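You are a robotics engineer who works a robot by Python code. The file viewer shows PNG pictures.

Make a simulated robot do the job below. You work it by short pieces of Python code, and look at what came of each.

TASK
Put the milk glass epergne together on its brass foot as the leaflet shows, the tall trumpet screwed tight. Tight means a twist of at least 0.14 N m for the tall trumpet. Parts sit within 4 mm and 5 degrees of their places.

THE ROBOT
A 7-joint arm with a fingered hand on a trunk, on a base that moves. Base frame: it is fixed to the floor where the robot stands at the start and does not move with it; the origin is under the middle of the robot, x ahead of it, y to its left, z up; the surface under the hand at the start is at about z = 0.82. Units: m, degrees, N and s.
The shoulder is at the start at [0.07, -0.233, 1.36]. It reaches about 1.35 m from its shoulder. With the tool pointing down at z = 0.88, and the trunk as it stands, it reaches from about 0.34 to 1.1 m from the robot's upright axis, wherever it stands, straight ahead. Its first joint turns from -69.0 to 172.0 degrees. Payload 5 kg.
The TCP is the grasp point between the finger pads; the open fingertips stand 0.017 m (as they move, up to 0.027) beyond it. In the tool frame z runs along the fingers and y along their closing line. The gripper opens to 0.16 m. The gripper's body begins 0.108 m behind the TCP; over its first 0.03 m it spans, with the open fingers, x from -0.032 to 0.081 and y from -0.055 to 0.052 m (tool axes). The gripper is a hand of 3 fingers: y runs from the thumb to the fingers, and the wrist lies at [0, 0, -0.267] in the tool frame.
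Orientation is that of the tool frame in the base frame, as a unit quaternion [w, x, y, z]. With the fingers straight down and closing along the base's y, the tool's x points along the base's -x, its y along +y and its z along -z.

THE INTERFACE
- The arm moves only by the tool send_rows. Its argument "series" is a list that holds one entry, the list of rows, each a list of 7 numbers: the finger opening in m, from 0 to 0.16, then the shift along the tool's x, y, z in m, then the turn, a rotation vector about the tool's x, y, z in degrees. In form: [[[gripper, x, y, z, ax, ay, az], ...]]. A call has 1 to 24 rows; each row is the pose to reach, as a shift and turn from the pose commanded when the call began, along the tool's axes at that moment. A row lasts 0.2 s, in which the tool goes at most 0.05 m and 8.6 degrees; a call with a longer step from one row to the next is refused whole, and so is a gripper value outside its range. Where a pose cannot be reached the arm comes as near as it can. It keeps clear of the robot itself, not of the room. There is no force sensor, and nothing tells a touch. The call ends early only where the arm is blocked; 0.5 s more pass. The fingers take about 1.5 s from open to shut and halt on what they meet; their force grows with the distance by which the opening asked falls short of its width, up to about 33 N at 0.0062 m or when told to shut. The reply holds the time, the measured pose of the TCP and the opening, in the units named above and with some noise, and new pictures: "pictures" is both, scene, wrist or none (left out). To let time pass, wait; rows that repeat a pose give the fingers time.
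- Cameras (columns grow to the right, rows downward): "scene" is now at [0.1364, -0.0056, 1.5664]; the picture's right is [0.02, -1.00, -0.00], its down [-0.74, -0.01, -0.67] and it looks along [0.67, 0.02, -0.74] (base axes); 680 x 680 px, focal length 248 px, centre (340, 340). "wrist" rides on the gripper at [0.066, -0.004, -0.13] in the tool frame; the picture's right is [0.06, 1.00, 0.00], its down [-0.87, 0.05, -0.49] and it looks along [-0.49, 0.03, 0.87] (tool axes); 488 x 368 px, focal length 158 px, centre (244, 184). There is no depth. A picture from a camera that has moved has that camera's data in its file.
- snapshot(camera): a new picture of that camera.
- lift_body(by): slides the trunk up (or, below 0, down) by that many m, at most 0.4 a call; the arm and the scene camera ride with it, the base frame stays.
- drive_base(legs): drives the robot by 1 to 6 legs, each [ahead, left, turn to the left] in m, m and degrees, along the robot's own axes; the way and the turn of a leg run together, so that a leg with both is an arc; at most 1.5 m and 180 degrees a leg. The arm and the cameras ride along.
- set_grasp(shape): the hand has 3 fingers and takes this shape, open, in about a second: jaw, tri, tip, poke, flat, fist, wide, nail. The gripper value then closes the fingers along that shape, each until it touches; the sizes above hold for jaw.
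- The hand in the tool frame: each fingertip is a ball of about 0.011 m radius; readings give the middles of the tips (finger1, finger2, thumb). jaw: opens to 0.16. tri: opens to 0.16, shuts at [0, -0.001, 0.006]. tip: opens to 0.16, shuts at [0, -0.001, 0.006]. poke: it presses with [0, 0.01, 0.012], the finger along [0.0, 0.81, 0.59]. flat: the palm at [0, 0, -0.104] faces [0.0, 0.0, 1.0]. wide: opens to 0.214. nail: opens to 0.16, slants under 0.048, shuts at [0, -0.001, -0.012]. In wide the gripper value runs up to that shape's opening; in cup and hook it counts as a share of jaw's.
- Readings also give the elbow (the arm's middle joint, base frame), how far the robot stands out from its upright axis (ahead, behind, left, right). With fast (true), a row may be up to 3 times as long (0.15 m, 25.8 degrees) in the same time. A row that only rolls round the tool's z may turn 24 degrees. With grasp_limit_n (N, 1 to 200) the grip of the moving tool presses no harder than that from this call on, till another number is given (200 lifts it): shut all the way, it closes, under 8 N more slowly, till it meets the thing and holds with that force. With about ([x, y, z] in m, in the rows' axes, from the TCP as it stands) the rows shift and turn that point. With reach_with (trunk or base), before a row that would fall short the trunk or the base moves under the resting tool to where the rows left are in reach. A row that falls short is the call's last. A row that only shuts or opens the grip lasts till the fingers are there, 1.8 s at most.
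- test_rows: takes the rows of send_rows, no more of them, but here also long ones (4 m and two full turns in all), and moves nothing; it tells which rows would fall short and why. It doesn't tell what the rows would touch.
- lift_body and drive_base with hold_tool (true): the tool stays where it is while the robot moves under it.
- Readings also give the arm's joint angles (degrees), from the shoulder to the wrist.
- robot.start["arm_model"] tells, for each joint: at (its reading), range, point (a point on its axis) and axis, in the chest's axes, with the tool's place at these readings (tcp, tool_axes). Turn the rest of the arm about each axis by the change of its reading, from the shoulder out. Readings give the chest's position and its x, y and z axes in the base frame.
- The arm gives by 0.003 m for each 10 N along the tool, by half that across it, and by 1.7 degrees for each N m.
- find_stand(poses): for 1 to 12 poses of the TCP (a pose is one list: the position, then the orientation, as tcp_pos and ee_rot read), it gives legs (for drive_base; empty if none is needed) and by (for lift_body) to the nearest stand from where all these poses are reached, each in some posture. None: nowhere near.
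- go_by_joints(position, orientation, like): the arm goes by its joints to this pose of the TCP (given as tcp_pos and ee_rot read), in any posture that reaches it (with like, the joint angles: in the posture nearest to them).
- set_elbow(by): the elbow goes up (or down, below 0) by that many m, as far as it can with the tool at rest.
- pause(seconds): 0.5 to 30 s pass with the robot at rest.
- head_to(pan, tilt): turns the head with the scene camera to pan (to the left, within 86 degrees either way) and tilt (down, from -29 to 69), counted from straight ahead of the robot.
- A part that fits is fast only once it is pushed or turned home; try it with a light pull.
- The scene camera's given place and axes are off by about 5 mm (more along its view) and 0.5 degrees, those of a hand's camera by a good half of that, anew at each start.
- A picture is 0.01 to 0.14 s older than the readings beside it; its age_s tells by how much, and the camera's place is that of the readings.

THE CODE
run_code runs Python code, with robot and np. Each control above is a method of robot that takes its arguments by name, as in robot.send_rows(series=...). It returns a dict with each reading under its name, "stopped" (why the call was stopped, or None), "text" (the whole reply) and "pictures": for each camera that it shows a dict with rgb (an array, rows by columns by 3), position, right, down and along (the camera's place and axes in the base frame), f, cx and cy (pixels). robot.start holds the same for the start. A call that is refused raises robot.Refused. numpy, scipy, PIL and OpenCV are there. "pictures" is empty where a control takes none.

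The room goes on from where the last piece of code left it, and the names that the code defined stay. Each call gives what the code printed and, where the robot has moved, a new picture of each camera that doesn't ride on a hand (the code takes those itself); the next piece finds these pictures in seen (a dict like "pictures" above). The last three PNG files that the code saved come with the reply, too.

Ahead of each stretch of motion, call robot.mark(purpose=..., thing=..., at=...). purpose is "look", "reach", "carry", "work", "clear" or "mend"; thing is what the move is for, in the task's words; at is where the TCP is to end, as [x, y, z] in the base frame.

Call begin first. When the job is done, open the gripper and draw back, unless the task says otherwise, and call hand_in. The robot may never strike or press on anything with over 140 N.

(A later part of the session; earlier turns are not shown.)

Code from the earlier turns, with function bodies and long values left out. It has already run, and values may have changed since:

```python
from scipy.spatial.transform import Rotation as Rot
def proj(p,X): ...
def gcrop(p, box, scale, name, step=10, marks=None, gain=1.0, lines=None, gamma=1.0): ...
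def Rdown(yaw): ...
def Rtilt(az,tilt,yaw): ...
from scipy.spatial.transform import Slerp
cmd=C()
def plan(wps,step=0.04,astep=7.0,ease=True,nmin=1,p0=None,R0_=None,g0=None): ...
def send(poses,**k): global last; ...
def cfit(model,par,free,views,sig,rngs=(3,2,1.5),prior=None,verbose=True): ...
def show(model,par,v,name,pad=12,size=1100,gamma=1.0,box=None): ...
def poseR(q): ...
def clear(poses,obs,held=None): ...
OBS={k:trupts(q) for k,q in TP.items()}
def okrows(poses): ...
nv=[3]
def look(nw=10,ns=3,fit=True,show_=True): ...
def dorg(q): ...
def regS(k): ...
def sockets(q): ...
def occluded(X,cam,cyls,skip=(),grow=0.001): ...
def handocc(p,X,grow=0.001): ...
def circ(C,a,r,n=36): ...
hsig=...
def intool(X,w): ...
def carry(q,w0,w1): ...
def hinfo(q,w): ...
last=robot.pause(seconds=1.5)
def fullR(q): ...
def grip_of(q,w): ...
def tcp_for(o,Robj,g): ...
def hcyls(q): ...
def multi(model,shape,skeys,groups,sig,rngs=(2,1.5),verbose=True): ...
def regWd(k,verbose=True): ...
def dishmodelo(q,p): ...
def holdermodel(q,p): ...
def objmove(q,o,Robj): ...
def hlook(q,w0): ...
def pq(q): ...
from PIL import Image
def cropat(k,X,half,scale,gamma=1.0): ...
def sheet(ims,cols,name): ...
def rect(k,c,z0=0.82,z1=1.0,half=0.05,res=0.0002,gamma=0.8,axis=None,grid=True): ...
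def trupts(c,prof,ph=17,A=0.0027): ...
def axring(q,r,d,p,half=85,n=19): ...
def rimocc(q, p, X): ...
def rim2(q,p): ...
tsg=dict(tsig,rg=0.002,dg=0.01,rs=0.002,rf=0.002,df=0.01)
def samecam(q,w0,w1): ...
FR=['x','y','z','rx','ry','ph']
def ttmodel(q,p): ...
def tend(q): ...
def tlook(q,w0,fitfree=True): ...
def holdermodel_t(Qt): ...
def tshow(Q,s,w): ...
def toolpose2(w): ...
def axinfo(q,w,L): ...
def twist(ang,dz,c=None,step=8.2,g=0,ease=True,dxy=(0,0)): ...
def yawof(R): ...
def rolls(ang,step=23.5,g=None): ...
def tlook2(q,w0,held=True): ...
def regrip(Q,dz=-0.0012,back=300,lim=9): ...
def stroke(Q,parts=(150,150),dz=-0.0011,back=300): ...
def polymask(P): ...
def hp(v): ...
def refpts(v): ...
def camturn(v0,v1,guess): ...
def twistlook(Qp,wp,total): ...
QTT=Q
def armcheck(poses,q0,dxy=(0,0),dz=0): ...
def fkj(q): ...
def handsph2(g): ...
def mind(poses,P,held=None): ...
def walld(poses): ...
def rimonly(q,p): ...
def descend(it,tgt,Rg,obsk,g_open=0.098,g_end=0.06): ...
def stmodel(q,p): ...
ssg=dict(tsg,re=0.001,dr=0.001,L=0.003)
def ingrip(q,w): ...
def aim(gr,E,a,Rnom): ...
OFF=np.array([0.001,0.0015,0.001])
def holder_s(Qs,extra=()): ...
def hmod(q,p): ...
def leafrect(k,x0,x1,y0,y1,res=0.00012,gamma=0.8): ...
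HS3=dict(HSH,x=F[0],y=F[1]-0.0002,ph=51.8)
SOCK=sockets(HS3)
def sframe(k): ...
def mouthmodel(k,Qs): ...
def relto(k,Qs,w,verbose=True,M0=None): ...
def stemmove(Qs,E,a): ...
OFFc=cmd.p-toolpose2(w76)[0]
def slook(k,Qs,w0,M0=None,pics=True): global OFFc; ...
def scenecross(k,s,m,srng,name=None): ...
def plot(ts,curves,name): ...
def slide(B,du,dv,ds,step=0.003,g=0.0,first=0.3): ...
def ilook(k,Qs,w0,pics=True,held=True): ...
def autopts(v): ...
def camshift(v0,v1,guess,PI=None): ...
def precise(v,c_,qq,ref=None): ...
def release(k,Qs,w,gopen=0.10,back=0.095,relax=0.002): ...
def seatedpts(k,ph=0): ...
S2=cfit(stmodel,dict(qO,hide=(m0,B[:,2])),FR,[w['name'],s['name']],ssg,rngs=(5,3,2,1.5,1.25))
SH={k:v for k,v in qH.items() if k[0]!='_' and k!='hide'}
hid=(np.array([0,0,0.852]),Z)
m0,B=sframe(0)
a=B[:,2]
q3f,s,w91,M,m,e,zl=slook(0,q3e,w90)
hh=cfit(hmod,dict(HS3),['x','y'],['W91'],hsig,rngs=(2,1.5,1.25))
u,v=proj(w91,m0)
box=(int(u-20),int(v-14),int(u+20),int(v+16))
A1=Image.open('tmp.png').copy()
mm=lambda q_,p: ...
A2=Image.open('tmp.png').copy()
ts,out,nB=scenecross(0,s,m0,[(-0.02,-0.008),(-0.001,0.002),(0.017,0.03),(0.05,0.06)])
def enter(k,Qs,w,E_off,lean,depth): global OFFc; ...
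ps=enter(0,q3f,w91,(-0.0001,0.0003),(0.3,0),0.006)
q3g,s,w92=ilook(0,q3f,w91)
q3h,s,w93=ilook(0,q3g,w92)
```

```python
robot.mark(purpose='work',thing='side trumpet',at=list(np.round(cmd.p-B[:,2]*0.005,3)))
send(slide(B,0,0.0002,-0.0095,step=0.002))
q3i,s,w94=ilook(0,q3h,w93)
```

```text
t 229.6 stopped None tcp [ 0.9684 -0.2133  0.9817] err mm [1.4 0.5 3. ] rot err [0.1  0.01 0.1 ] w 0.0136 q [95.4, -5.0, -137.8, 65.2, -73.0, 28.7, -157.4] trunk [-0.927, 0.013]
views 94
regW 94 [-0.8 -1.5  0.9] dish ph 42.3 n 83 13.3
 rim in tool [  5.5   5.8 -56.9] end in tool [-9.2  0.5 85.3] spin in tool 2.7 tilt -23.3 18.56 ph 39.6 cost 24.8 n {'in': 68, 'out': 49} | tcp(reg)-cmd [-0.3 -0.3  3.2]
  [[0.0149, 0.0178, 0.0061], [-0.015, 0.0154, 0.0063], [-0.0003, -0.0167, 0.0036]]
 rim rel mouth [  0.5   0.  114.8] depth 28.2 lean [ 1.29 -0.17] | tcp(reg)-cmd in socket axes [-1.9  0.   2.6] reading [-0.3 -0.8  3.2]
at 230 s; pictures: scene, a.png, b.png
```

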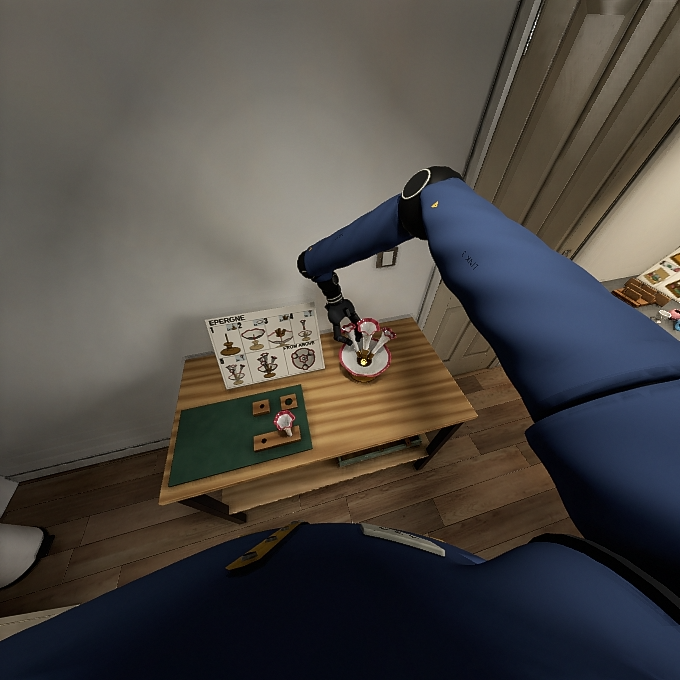

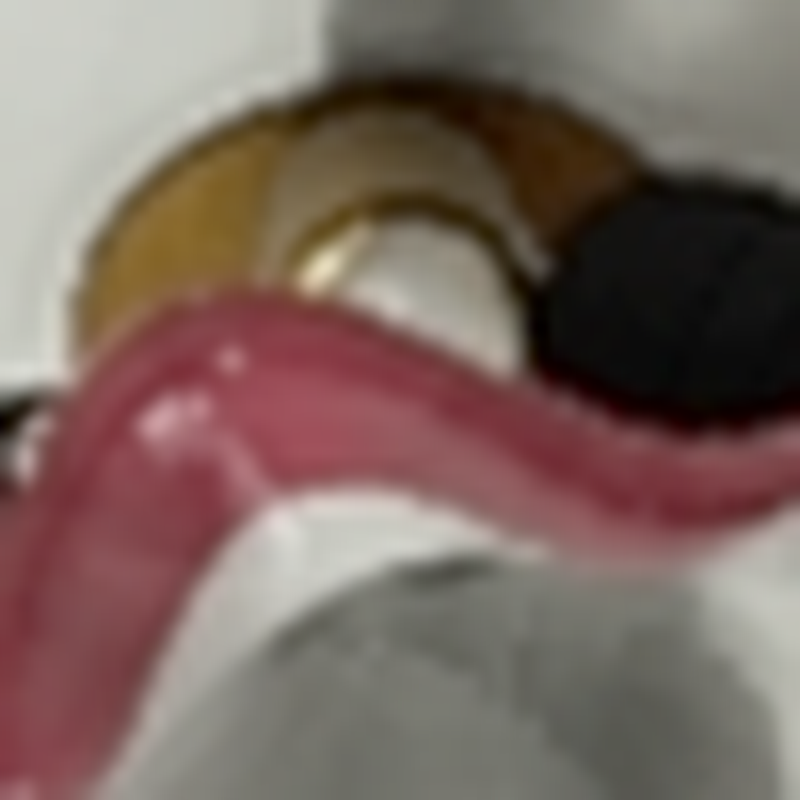

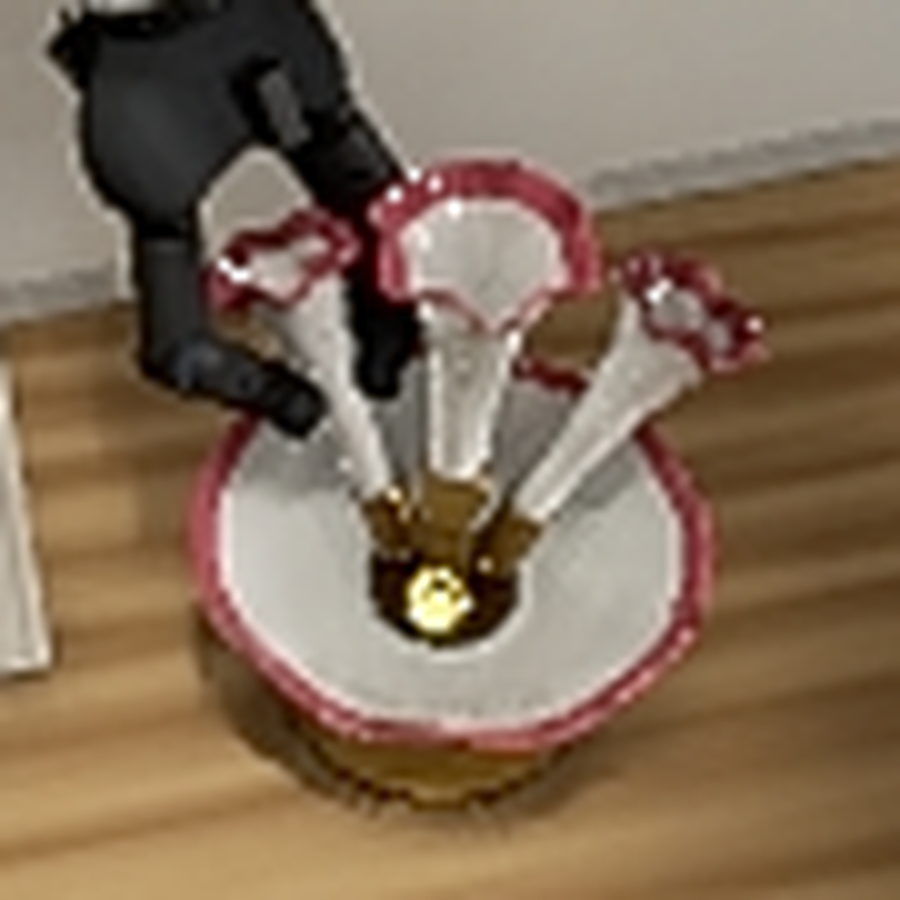

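```python
OBS.pop('T3',None);OBS['S0']=seatedpts(0)
ps=release(0,q3i,w94,relax=0.0045)
hz=-cmd.R[:,2];pb=ps[4][0]
ps=ps[:5]+[(pb+hz*x,cmd.R,0.10) for x in (0.02,0.04,0.062,0.084)]
clear(ps[2:],OBS);print('wall',walld(ps),okrows(ps))
c1=np.array([0.6253,0.0052,0.9742]);pre1=c1+[0,0,0.048]+OFF
pl=ps[-1][0]
go=plan([(pl+[-0.02,0.025,0.05],Rtilt(52,15,210),0.10),(np.array([0.875,-0.115,1.16]),Rtilt(52,5,175),0.10),(np.array([0.73,-0.04,1.12]),Rdown(122),0.098),(pre1+[0.018,-0.008,0.024],Rdown(84),0.098),(pre1,Rdown(76),0.098)],step=0.042,astep=8,p0=pl,R0_=cmd.R,g0=0.1)
clear(go,OBS);print('wall',walld(go),len(go),okrows(ps[-1:]+go))
qs,em,P=armcheck(ps+go+[(c1+[0,0,-0.052],Rdown(76),0.06)],last['joint angles']);print(em,np.round(qs[8::4]),np.round(qs[-1]))
robot.mark(purpose='clear',thing='side trumpet',at=list(np.round(pl,3)))
send(ps)
s,w=look();regS(nv[0]);regWd(nv[0]);w95=w
m0,B=sframe(0)
S0=cfit(stmodel,dict(q3i,hide=(m0,B[:,2])),FR,[w['name'],s['name']],ssg,rngs=(5,3,2,1.5,1.25));r=(dorg(S0)-m0)@B
print('rim rel mouth',r*1000,'lean',np.degrees((poseR(S0)[:,2]@B)[:2]),np.degrees(r[:2]/(r[2]+0.014)))
```

```text
{'T1': (0.303, 2), 'TT': (0.032, 0), 'leaf': (0.044, 3), 'dish': (0.029, 0), 'S2': (0.05, 1), 'S0': (0.009, 0)}
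wall 0.03771588724904418 OK
{'T1': (0.032, 20), 'TT': (0.026, 2), 'leaf': (0.092, 0), 'dish': (0.127, 0), 'S2': (0.095, 0), 'S0': (0.037, 0)}
wall 0.048507597835039995 21 OK
6.589494545379933e-05 [[ 102.   -9. -141.   62.  -74.   39. -160.]
 [ 108.    3. -126.   82.  -68.   28. -124.]
 [ 109.    9. -118.  100.  -66.   17.  -80.]
 [ 106.    8. -114.  109.  -65.    9.  -38.]
 [ 102.    3. -113.  114.  -64.    2.    2.]
 [  96.   -2. -115.  115.  -64.   -5.   37.]] [  87.   -4. -121.  109.  -61.  -12.   35.]
t 231.9 stopped None tcp [ 0.9926 -0.1817  1.0691] err mm [-0.7 -0.6 -1. ] rot err [-0.19  0.17  0.26] w 0.0984 q [101.4, -9.0, -139.9, 62.5, -75.0, 37.1, -160.1] trunk [-0.927, 0.013]
views 95
regW 95 [ 0.5 -0.2 -0.3] dish ph 42.3 n 195 34.3
x=0.9871(0.0001) y=-0.1929(0.0002) z=1.0269(0.0003) rx=-23.6445(0.4531) ry=17.9149(0.7335) ph=33.4212(0.3369) cost 45.9
  W95/in:90 0.34/0.29 W95/out:88 -0.11/0.26 S95/out:64 0.63/0.40 S95/sb:11 -0.06/0.11
rim rel mouth [  4.3761   0.8517 110.9979] lean [1.1606 0.5195] [2.0059 0.3904]
at 232 s; pictures: scene, w.png
```

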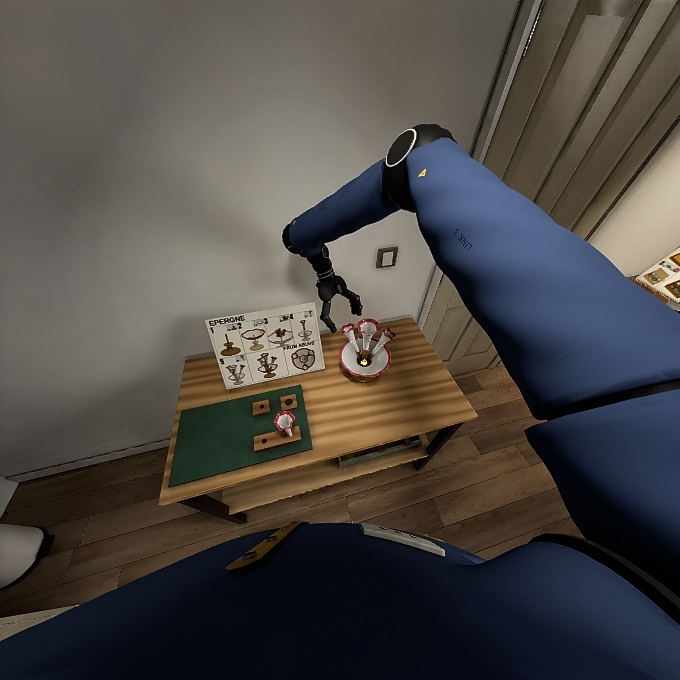

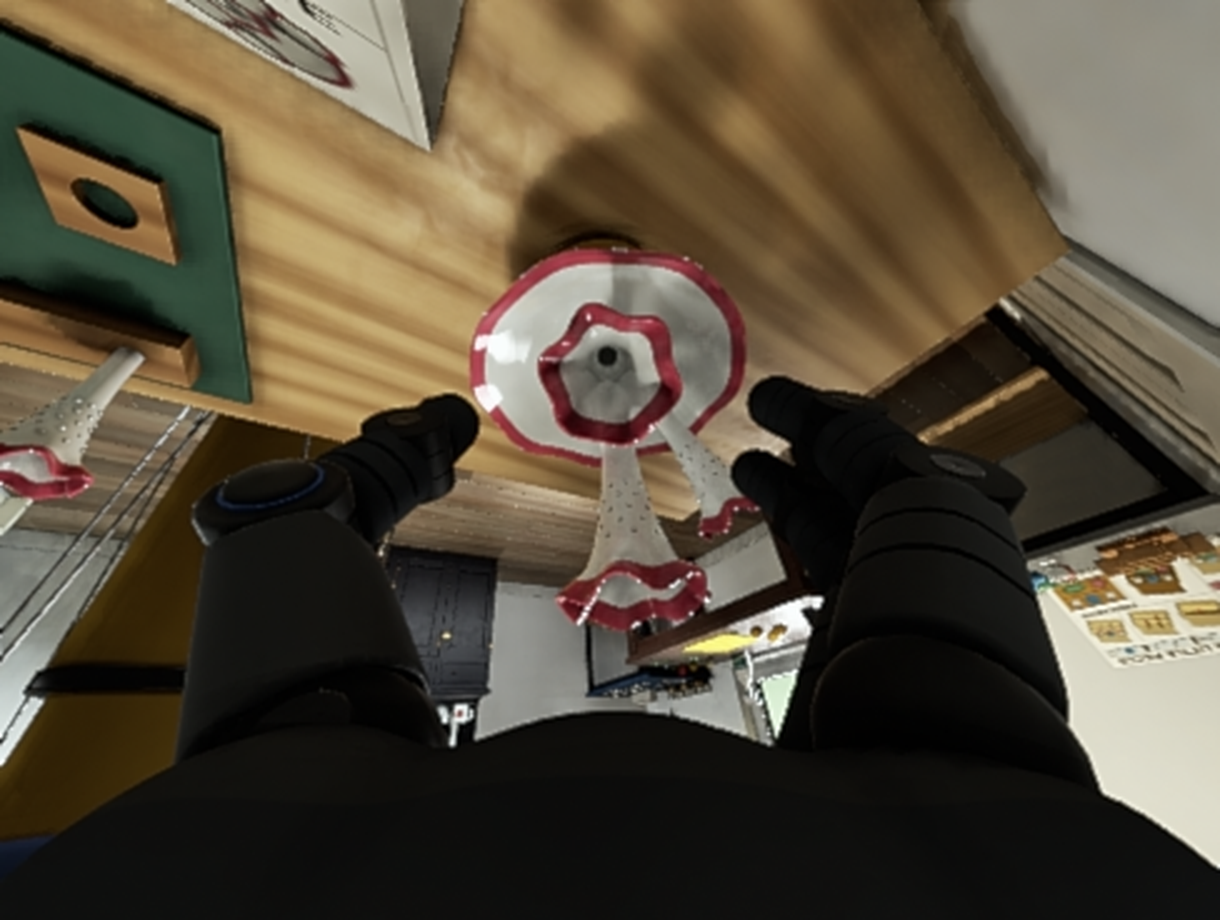

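```python
go=plan([(pl+[-0.025,0.04,0.06],Rtilt(52,15,210),0.10),(np.array([0.875,-0.09,1.17]),Rtilt(52,5,175),0.10),(np.array([0.73,-0.035,1.12]),Rdown(122),0.098),(pre1+[0.018,-0.008,0.024],Rdown(84),0.098),(pre1,Rdown(76),0.098)],step=0.042,astep=8)
clear(go,OBS);print('wall',walld(go),len(go),okrows(go))
robot.mark(purpose='reach',thing='side trumpet',at=list(np.round(c1+[0,0,-0.054],3)))
send(go)
s,w=look(show_=False);w96=w
q=cfit(rimonly,dict(SH,x=c1[0],y=c1[1],z=c1[2],rx=0,ry=0,ph=16),['x','y','z','ph'],[w['name']],tsg,rngs=(4,3,2,1.5,1.25))
it=intool(dorg(q),w);print('in tool',it)
show(rimonly,q,w['name'],'a.png',size=800,pad=40,gamma=0.8)
```

```text
{'T1': (0.032, 20), 'TT': (0.038, 1), 'leaf': (0.095, 0), 'dish': (0.132, 0), 'S2': (0.1, 0), 'S0': (0.039, 0)}
wall 0.048817783296882133 21 OK
t 236.4 stopped None tcp [0.6256 0.005  1.0224] err mm [-0.7 -1.7 -0.8] rot err [-0.14  0.18  0.35] w 0.0987 q [91.4, -2.1, -111.7, 114.5, -69.7, -7.5, 39.0] trunk [-0.927, 0.013]
views 96
x=0.6237(0.0001) y=0.0063(0.0001) z=0.9757(0.0003) ph=16.0925(0.3426) cost 19.5
  W96/in:92 0.02/0.10 W96/out:71 -0.04/0.39
in tool [-0.002  -0.0008  0.0466]
at 236 s; pictures: scene, a.png
```

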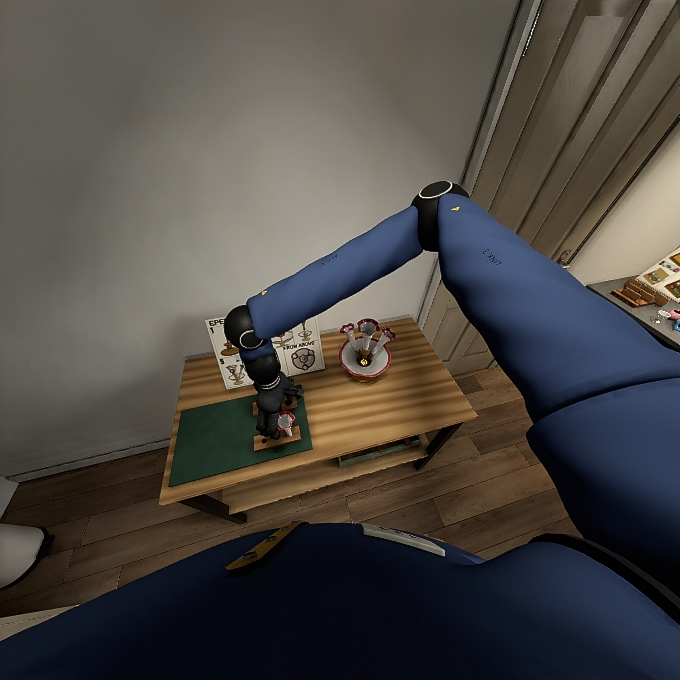

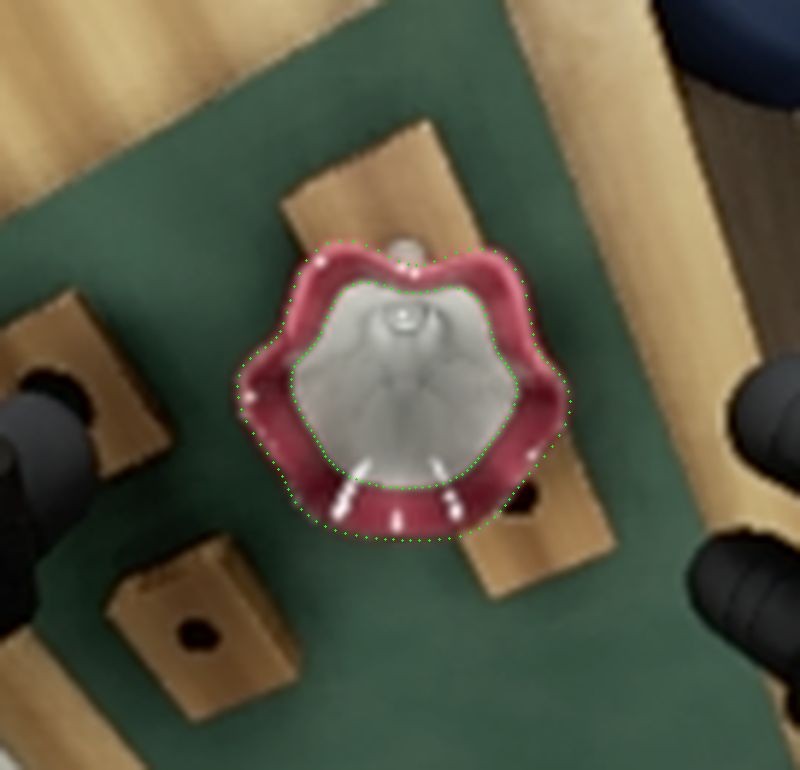

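```python
poses=descend(it,[0.0005,0.003,-0.053],Rdown(76),'T1')
send(poses)
s,w=look(show_=False);w97=w
q1b=cfit(stmodel,dict(q,hide=hid),['x','y','z','ph'],[w['name']],ssg,rngs=(5,3,2,1.5,1.25));axinfo(q1b,w,q1b['L'])
it=intool(dorg(q1b),w)
assert abs(it[0])<0.004 and abs(it[1]-0.003)<0.004 and q1b['_cost']<45
p1=cmd.p+cmd.R@np.array([it[0]+0.0005,it[1]-0.003,0])
send([(p1,cmd.R,0.04),(p1,cmd.R,0.0)],grasp_limit_n=14)
print(last['fingertips'])
s,w=look(show_=False);w98=w
q1d=cfit(stmodel,samecam(q1b,w97,w),FR,[w['name']],ssg,rngs=(5,3,2,1.5,1.25),verbose=False);axinfo(q1d,w,q1d['L'])
ft=np.array(last['fingertips'])
if abs(ft[0,1]-ft[1,1])<0.008 and last['width']>0.01:
    m1,a1=SOCK[1]
    robot.mark(purpose='carry',thing='side trumpet',at=list(np.round(m1+a1*0.061,3)))
    p0=cmd.p.copy()
    send([(p0+[0,0,z],cmd.R,0.0) for z in (0.003,0.008,0.015,0.023,0.033,0.046,0.058,0.064)],grasp_limit_n=16)
    s,w=look(show_=False);w99=w
    q1e=cfit(stmodel,dict(samecam(q1d,w98,w),hide=None),FR,[w['name']],ssg,rngs=(5,3,2,1.5,1.25),verbose=False);axinfo(q1e,w,q1e['L']);print(last['fingertips'])
    show(stmodel,q1e,w['name'],'a.png',size=1000,pad=30,gamma=0.7)
```

```text
{'T1': (0.011, 6), 'TT': (0.292, 0), 'leaf': (0.225, 5), 'dish': (0.235, 6), 'S2': (0.358, 6), 'S0': (0.296, 2)}
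OK 7
t 238.3 stopped None tcp [0.6298 0.0052 0.9233] err mm [-0.8 -3.  -0.3] rot err [-0.14  0.18  0.35] w 0.0591 q [84.9, -3.2, -118.0, 107.9, -65.2, -13.1, 33.4] trunk [-0.927, 0.013]
views 97
x=0.6256(0.0000) y=0.0068(0.0001) z=0.9749(0.0001) ph=15.9056(0.1870) cost 19.8
  W97/in:66 0.04/0.17 W97/out:42 -0.05/0.38 W97/sa:14 -0.29/0.27 W97/sb:13 -0.38/0.18
 rim in tool [ -0.8   4.1 -52.8] end in tool [-1.5  3.9 90.2] spin in tool -119.5 tilt 0 0 ph 15.9 cost 19.8 n {'in': 66, 'out': 42, 'sa': 14, 'sb': 13} | tcp(reg)-cmd [-1.3 -3.4 -1.5]
t 240.2 stopped None tcp [0.6292 0.006  0.9228] err mm [-0.4 -2.8 -0.8] rot err [-0.12  0.34  0.35] w 0.0146 q [84.8, -3.2, -118.0, 108.0, -65.1, -13.2, 33.5] trunk [-0.927, 0.013]
[[0.015, 0.0171, 0.0062], [-0.0147, 0.017, 0.0059], [0.0, -0.019, 0.0036]]
views 98
 rim in tool [ -0.4   3.4 -54.2] end in tool [-2.4  2.3 88.8] spin in tool -119.5 tilt 0.44 -0.47 ph 15.9 cost 13.7 n {'in': 66, 'out': 36, 'sb': 12} | tcp(reg)-cmd [-1.5 -4.  -2.6]
t 242.5 stopped None tcp [0.6279 0.006  0.9868] err mm [-1.7 -2.8 -0.8] rot err [-0.14  0.18  0.35] w 0.0138 q [89.1, -2.6, -114.1, 112.1, -68.1, -9.7, 37.0] trunk [-0.927, 0.013]
views 99
 rim in tool [ -1.    5.2 -54.8] end in tool [ 0.1  0.5 88.1] spin in tool -119.5 tilt -1.09 -1.53 ph 15.9 cost 16.5 n {'in': 60, 'out': 35, 'e': 15, 'sa': 7, 'sb': 19} | tcp(reg)-cmd [-3.4 -3.3 -1.1]
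[[0.0149, 0.0162, 0.0057], [-0.0152, 0.0165, 0.0059], [0.0006, -0.0187, 0.0049]]
at 243 s; pictures: scene, a.png
```

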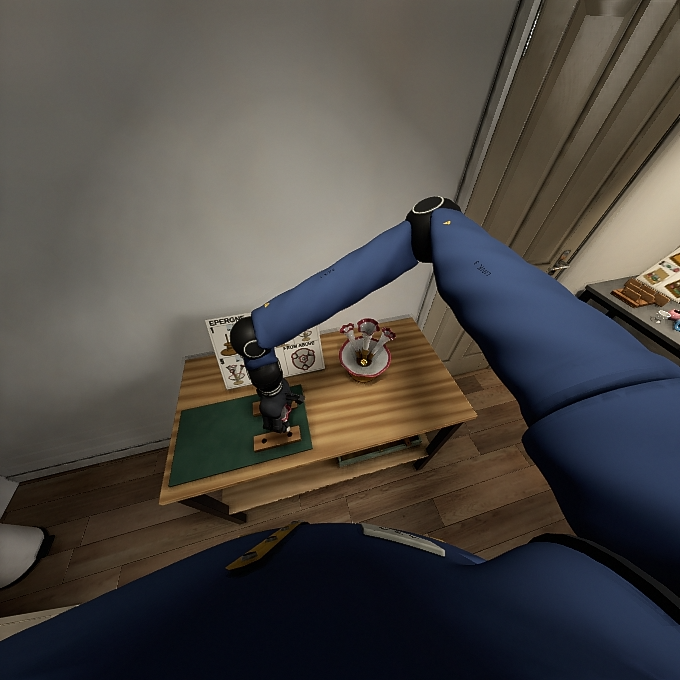

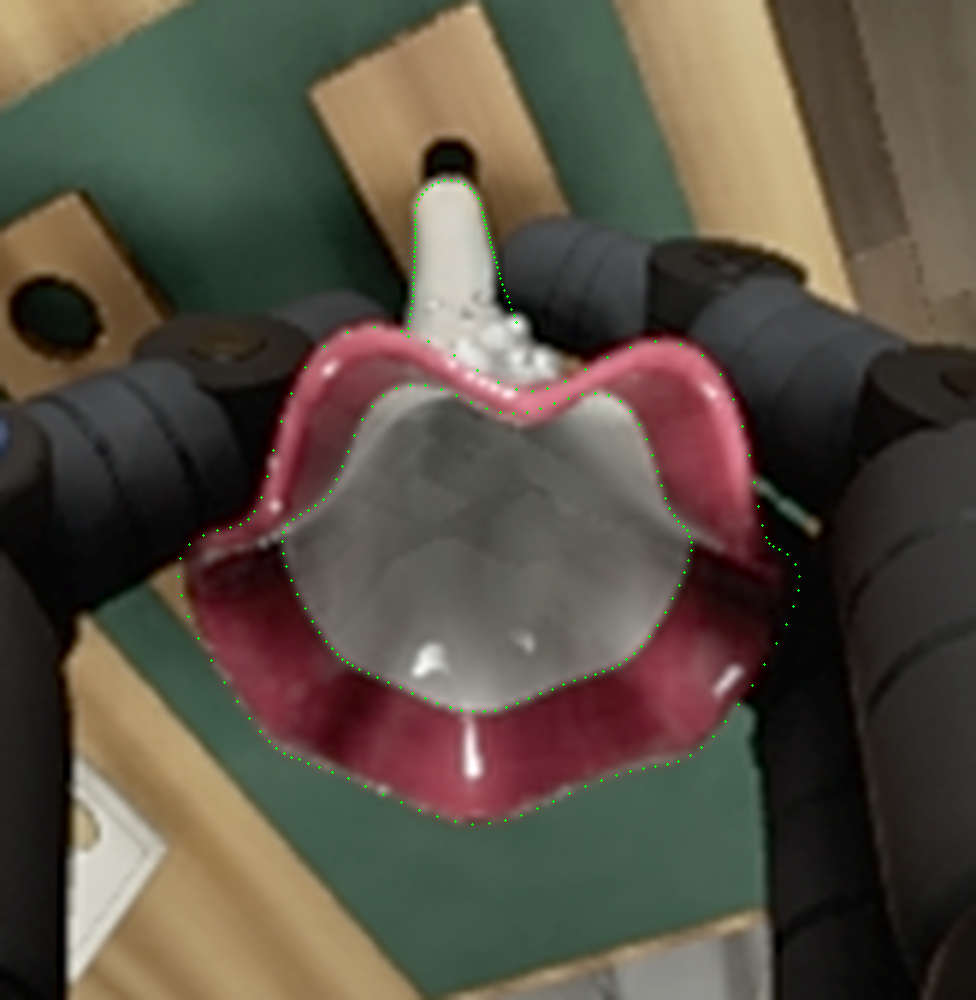

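```python
OBS.pop('T1',None)
gr=ingrip(q1e,w99);m0,B=sframe(1);a=B[:,2]
at=B@np.array([0.005,0,1]);at/=np.linalg.norm(at)
pE,RE=aim(gr,m0+a*0.018+OFF,at,Rtilt(171.8,28.5,-8.2))
sl=Slerp([0,1],Rot.from_matrix([cmd.R,RE]))
poses=plan([(np.array([0.66,-0.035,1.04]),sl(0.2).as_matrix(),0),(np.array([0.745,-0.16,1.075]),sl(0.6).as_matrix(),0),(pE+a*0.045+[-0.01,0.014,0.0],sl(0.95).as_matrix(),0),(pE+a*0.02,RE,0),(pE,RE,0)],step=0.036,astep=7.5)
e_,z_=gr
held1=np.array([tuple(e_+z_*d)+(r,) for d,r in((0.006,0.009),(0.025,0.009),(0.045,0.01),(0.065,0.011),(0.138,0.036))])
clear(poses,OBS,held1);print(len(poses))
ins=[(pE-a*x,RE,0.016) for x in (0.015,0.03,0.048)]+[(pE+a*x,RE,0.1) for x in (-0.046,0,0.05)]
clear(ins,OBS)
qs,em,P=armcheck(poses+ins,last['joint angles']);print(em);print(np.round(qs[::4]));print(np.round(qs[-1]))
ok=okrows(poses+ins);print(ok)
if ok=='OK':
    send(poses)
    q1f,s,w100,M,m,e,zl=slook(1,q1e,w99)
    print('end rel nominal mouth',(dorg(q1f)-poseR(q1f)[:,2]*q1f['L']-m0)@B*1000)
    gcrop(w100,(0,0,488,368),2.5,'w.png',step=0,gamma=0.8)
```

```text
{'TT': (0.025, 14), 'leaf': (0.191, 14), 'dish': (0.043, 14), 'S2': (0.06, 14), 'S0': (0.059, 14)}
15
{'TT': (0.026, 2), 'leaf': (0.149, 3), 'dish': (0.027, 3), 'S2': (0.066, 3), 'S0': (0.056, 3)}
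5.4704294323482094e-05
[[  91.   -1. -114.  114.  -67.  -11.   41.]
 [  97.   10. -116.  124.  -65.  -19.   65.]
 [ 100.   19. -120.  128.  -65.  -29.   85.]
 [  98.   23. -124.  125.  -66.  -38.  105.]
 [  92.   25. -123.  118.  -62.  -42.   98.]
 [  98.   24. -121.  126.  -70.  -38.  109.]]
[  98.   24. -121.  126.  -70.  -38.  109.]
OK
t 246.1 stopped None tcp [ 0.8436 -0.2588  1.0236] err mm [ 1.2 -2.3 -1.6] rot err [-0.08 -0.01  0.46] w 0.0132 q [91.9, 25.3, -118.8, 120.9, -69.3, -41.7, 102.0] trunk [-0.927, 0.013]
views 100
regW 100 [ 0.4 -0.9  1.9] dish ph 42.3 n 97 24.2
 rim in tool [ -1.    4.7 -53.7] end in tool [-0.   1.3 89.3] spin in tool -120.1 tilt -3.49 -28.6 ph -67.5 cost 18.6 n {'in': 29, 'out': 44, 'e': 13, 'sa': 7, 'sb': 17} | tcp(reg)-cmd [-0.4 -2.9 -0.9]
  [[0.0149, 0.0162, 0.0057], [-0.0152, 0.0165, 0.0059], [0.0006, -0.0187, 0.0049]]
u=0.0006(0.0003) v=-0.0003(0.0002) s=-0.0001(0.0005) cost 2.6
  W100/i:20 -0.03/0.19 W100/o:15 -0.22/0.17
 end rel mouth (u,v,s) mm [-1.4  0.7 16.7] axis lean u,v deg [0.31 0.6 ] axis at mouth [-1.5  0.5] mouth shift [ 0.6 -0.3 -0.1]
end rel nominal mouth [-0.8391  0.3731 16.614 ]
at 246 s; pictures: scene, a.png, b.png, w.png
```

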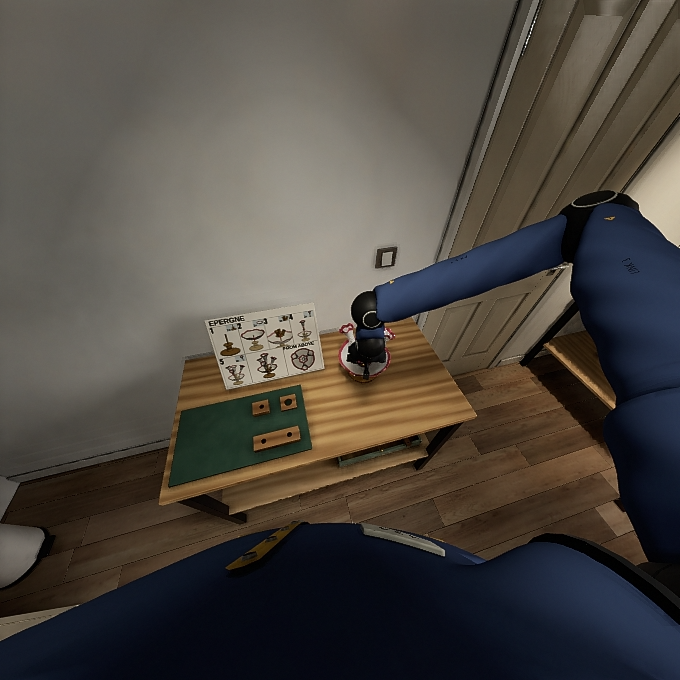

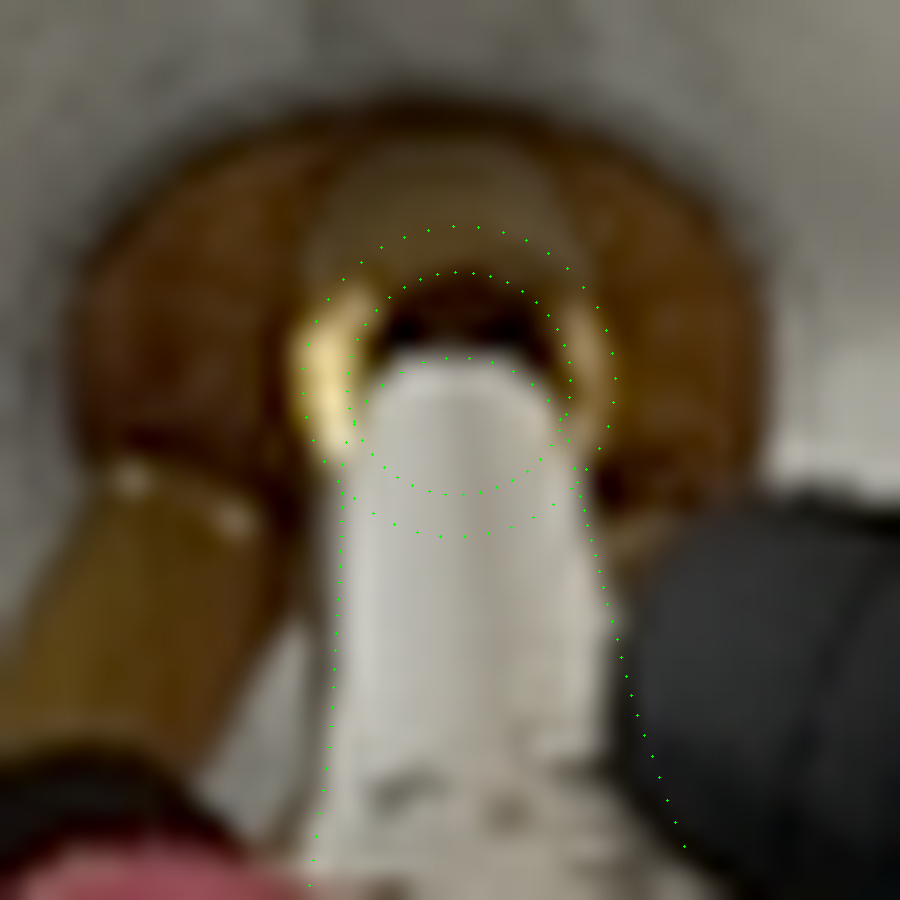

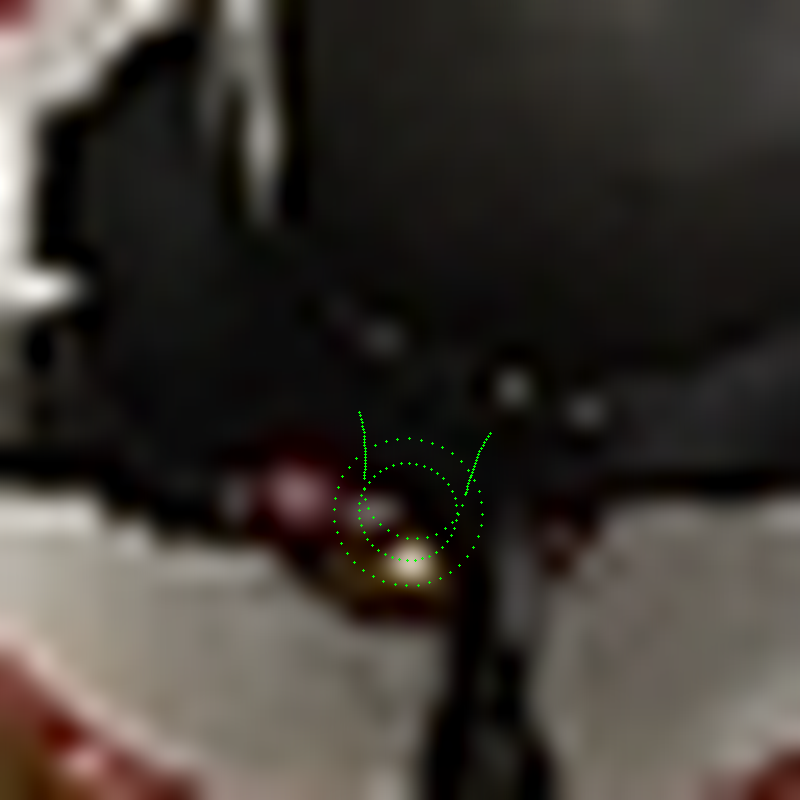

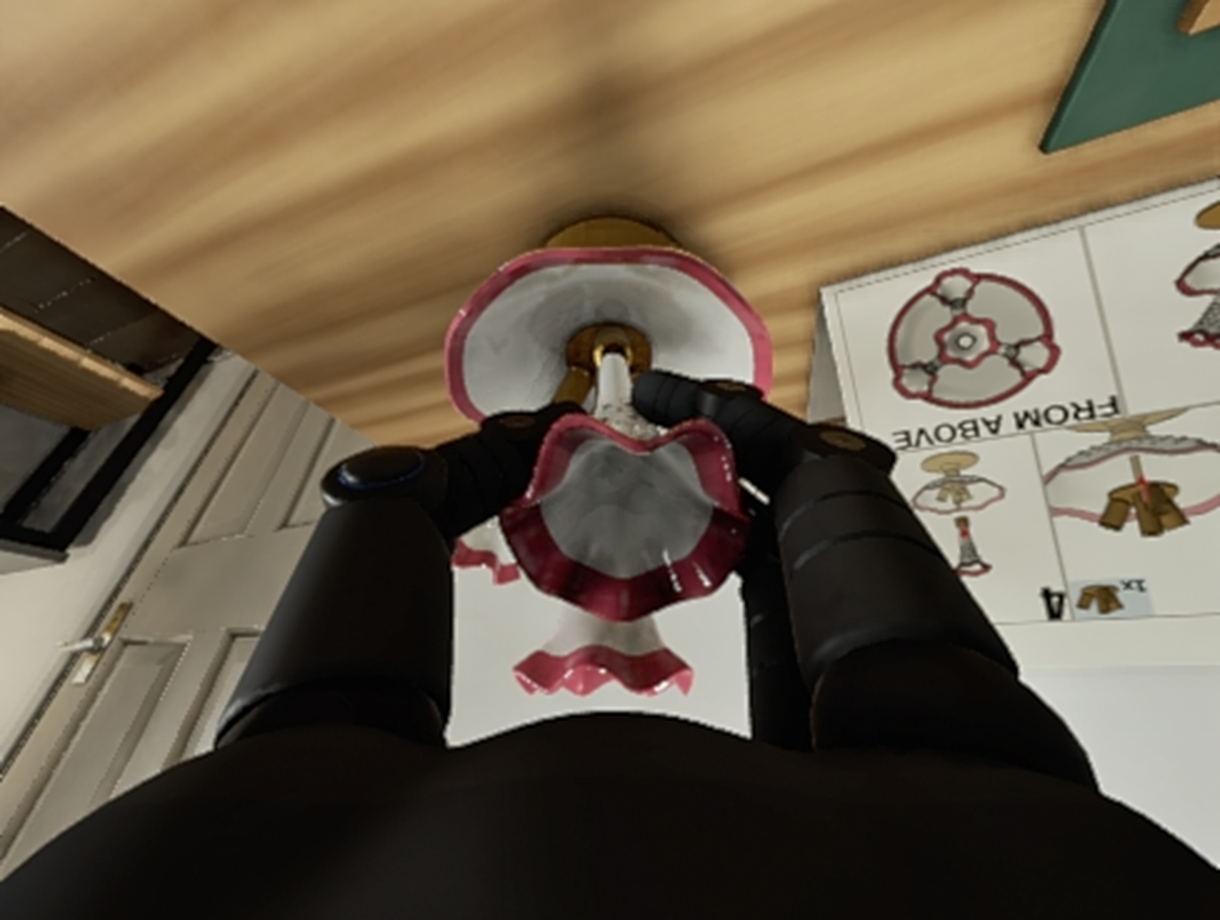

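```python
send(slide(B,0.0012,-0.0006,-0.023,first=0.35))
q1g,s,w101=ilook(1,q1f,w100)
```

```text
t 248.2 stopped None tcp [ 0.8522 -0.2585  1.0033] err mm [-0.1 -1.2 -1.1] rot err [-0.08 -0.01  0.46] w 0.0132 q [90.1, 25.5, -119.0, 118.7, -67.3, -42.7, 99.1] trunk [-0.927, 0.013]
views 101
regW 101 [ 0.5 -1.5  0.7] dish ph 42.0 n 80 13.6
 rim in tool [ -0.8   4.9 -53.8] end in tool [-0.5  1.1 89.1] spin in tool -120.1 tilt -3.64 -28.67 ph -67.6 cost 19.7 n {'in': 31, 'out': 34, 'sa': 6, 'sb': 13} | tcp(reg)-cmd [-1.5 -1.7 -0.7]
  [[0.0149, 0.0162, 0.0057], [-0.0152, 0.0165, 0.0059], [0.0006, -0.0187, 0.0049]]
 rim rel mouth [  2.2   0.  137.5] depth 5.5 lean [0.4  0.46] | tcp(reg)-cmd in socket axes [ 1.4  1.9 -0. ] reading [ 0.5  1.2 -1. ]
at 248 s; pictures: scene, a.png, b.png
```

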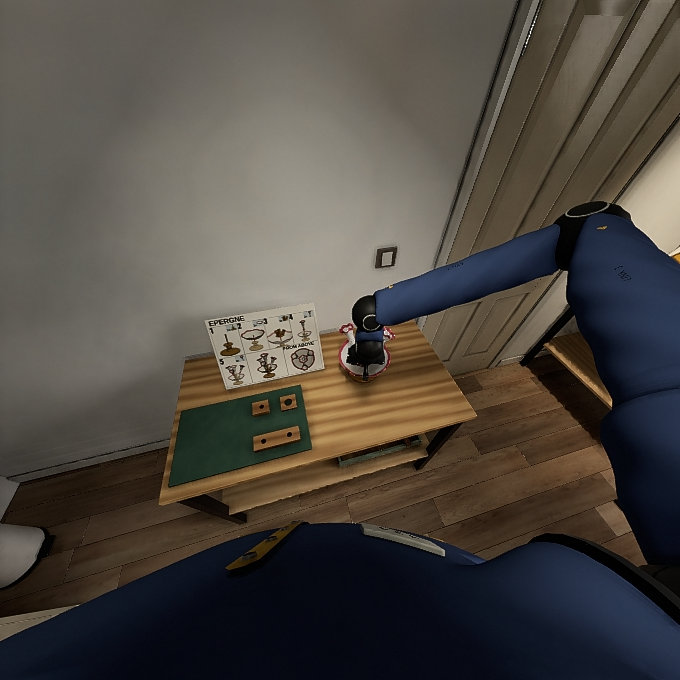

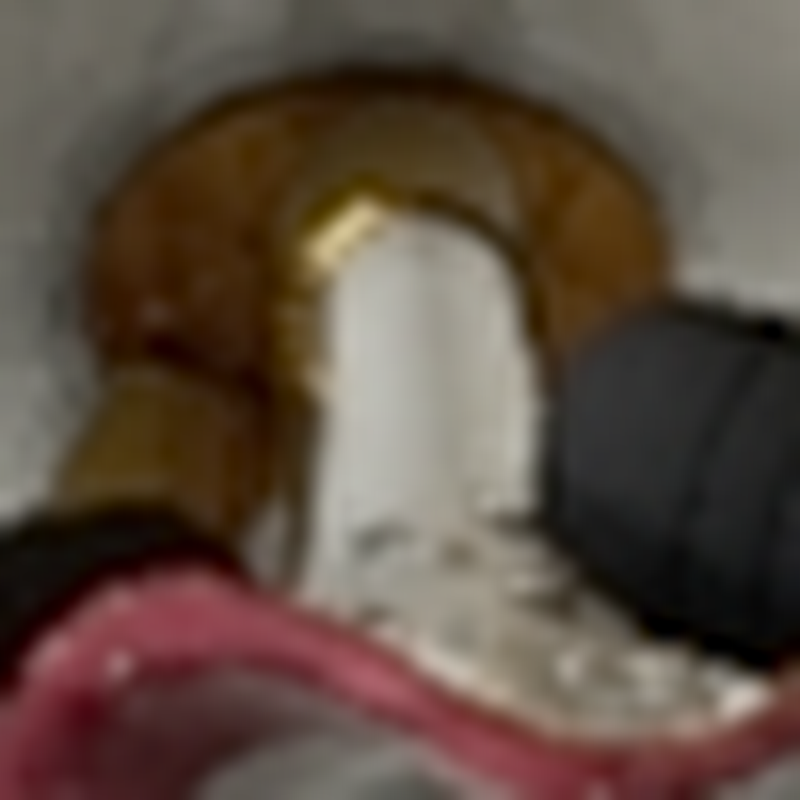

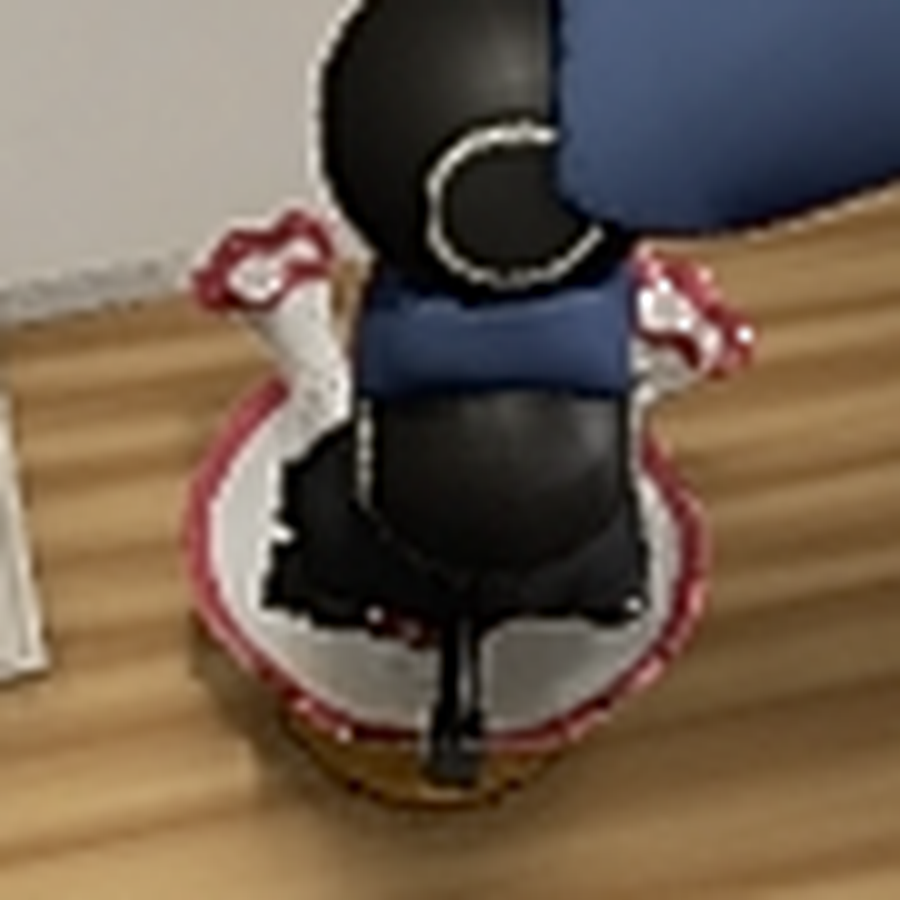

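```python
robot.mark(purpose='work',thing='side trumpet',at=list(np.round(cmd.p-B[:,2]*0.023,3)))
p0=cmd.p.copy()
send([(p0+B@np.array([-0.0005*min(1,x/0.008),0.0002*min(1,x/0.008),-x]),cmd.R,0.0) for x in (0.003,0.006,0.009,0.012,0.015,0.018,0.0205,0.0225,0.0245,0.026,0.0272)])
q1h,s,w102=ilook(1,q1g,w101)
```

```text
t 250.7 stopped None tcp [ 0.8654 -0.2627  0.9816] err mm [-0.2 -3.3  0.9] rot err [-0.08 -0.01  0.46] w 0.0136 q [88.8, 25.8, -119.7, 116.0, -64.0, -43.2, 95.3] trunk [-0.927, 0.013]
views 102
regW 102 [ 0.5 -0.4  0.9] dish ph 41.8 n 75 9.1
 rim in tool [ -0.5   4.9 -55.2] end in tool [ 0.6  1.1 87.7] spin in tool -119.7 tilt -3.58 -28.5 ph -67.9 cost 17.2 n {'in': 32, 'out': 40, 'sb': 8} | tcp(reg)-cmd [-2.5 -1.7  2.1]
  [[0.0149, 0.0162, 0.0057], [-0.0152, 0.0165, 0.0059], [0.0006, -0.0187, 0.0049]]
 rim rel mouth [  1.7   0.5 114.7] depth 28.3 lean [0.22 0.5 ] | tcp(reg)-cmd in socket axes [1.  2.1 3. ] reading [-0.7  3.3  0.6]
at 251 s; pictures: scene, a.png, b.png
```

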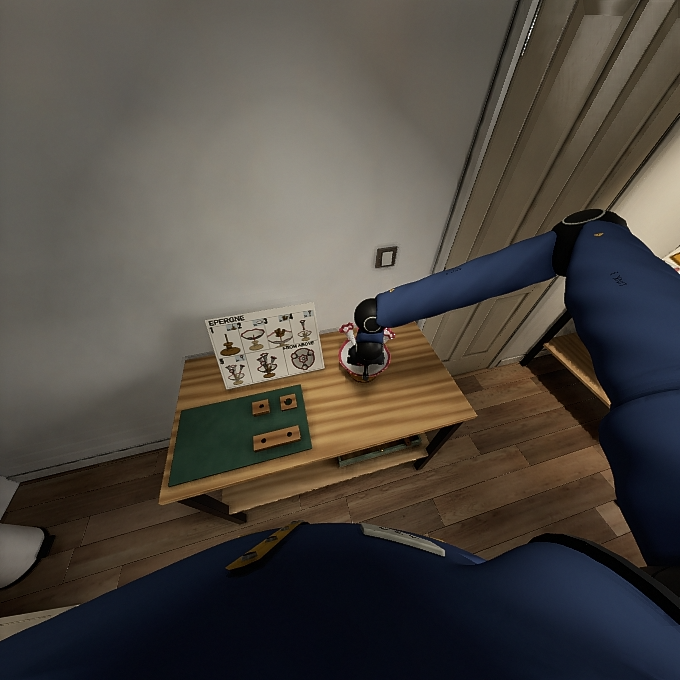

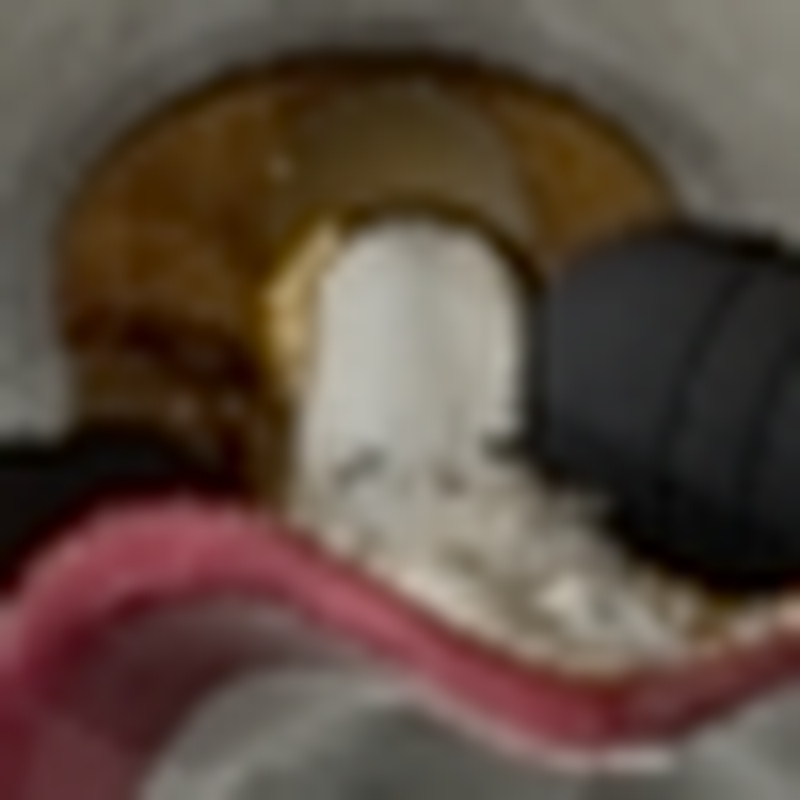

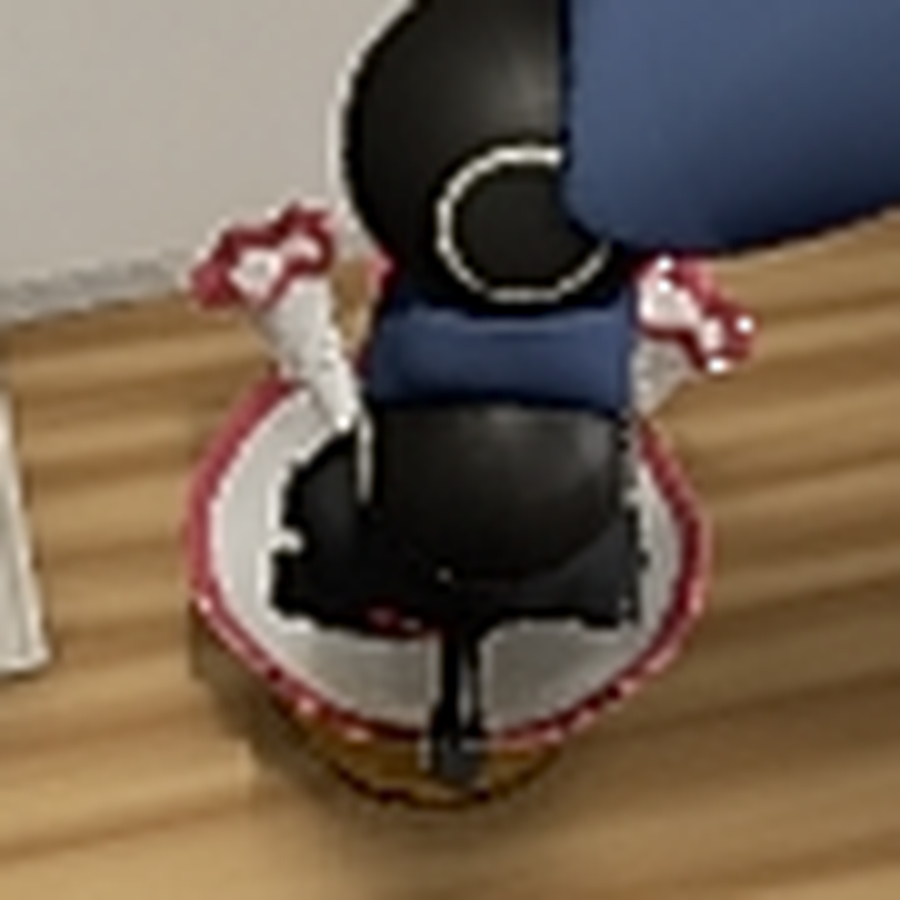

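```python
import inspect
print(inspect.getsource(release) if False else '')
OBS['S1']=seatedpts(1)
ps=release(1,q1h,w102,relax=0.0035)
print(len(ps))
for p in ps: print([np.round(x,4) if np.ndim(x)<2 else '' for x in p])
print(clear(ps[2:],OBS))
print(okrows(ps))
```

```text
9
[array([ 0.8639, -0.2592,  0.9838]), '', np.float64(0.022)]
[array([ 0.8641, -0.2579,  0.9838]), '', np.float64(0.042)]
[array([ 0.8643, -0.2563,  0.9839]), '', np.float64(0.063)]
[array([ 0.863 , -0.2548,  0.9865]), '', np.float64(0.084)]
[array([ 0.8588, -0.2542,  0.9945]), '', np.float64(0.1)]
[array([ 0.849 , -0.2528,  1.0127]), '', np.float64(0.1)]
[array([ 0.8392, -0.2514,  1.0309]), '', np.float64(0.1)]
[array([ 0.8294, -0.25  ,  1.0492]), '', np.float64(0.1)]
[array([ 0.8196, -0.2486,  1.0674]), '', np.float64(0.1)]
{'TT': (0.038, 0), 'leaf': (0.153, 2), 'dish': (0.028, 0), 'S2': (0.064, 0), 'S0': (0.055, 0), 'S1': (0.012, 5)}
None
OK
at 251 s; pictures: scene
```

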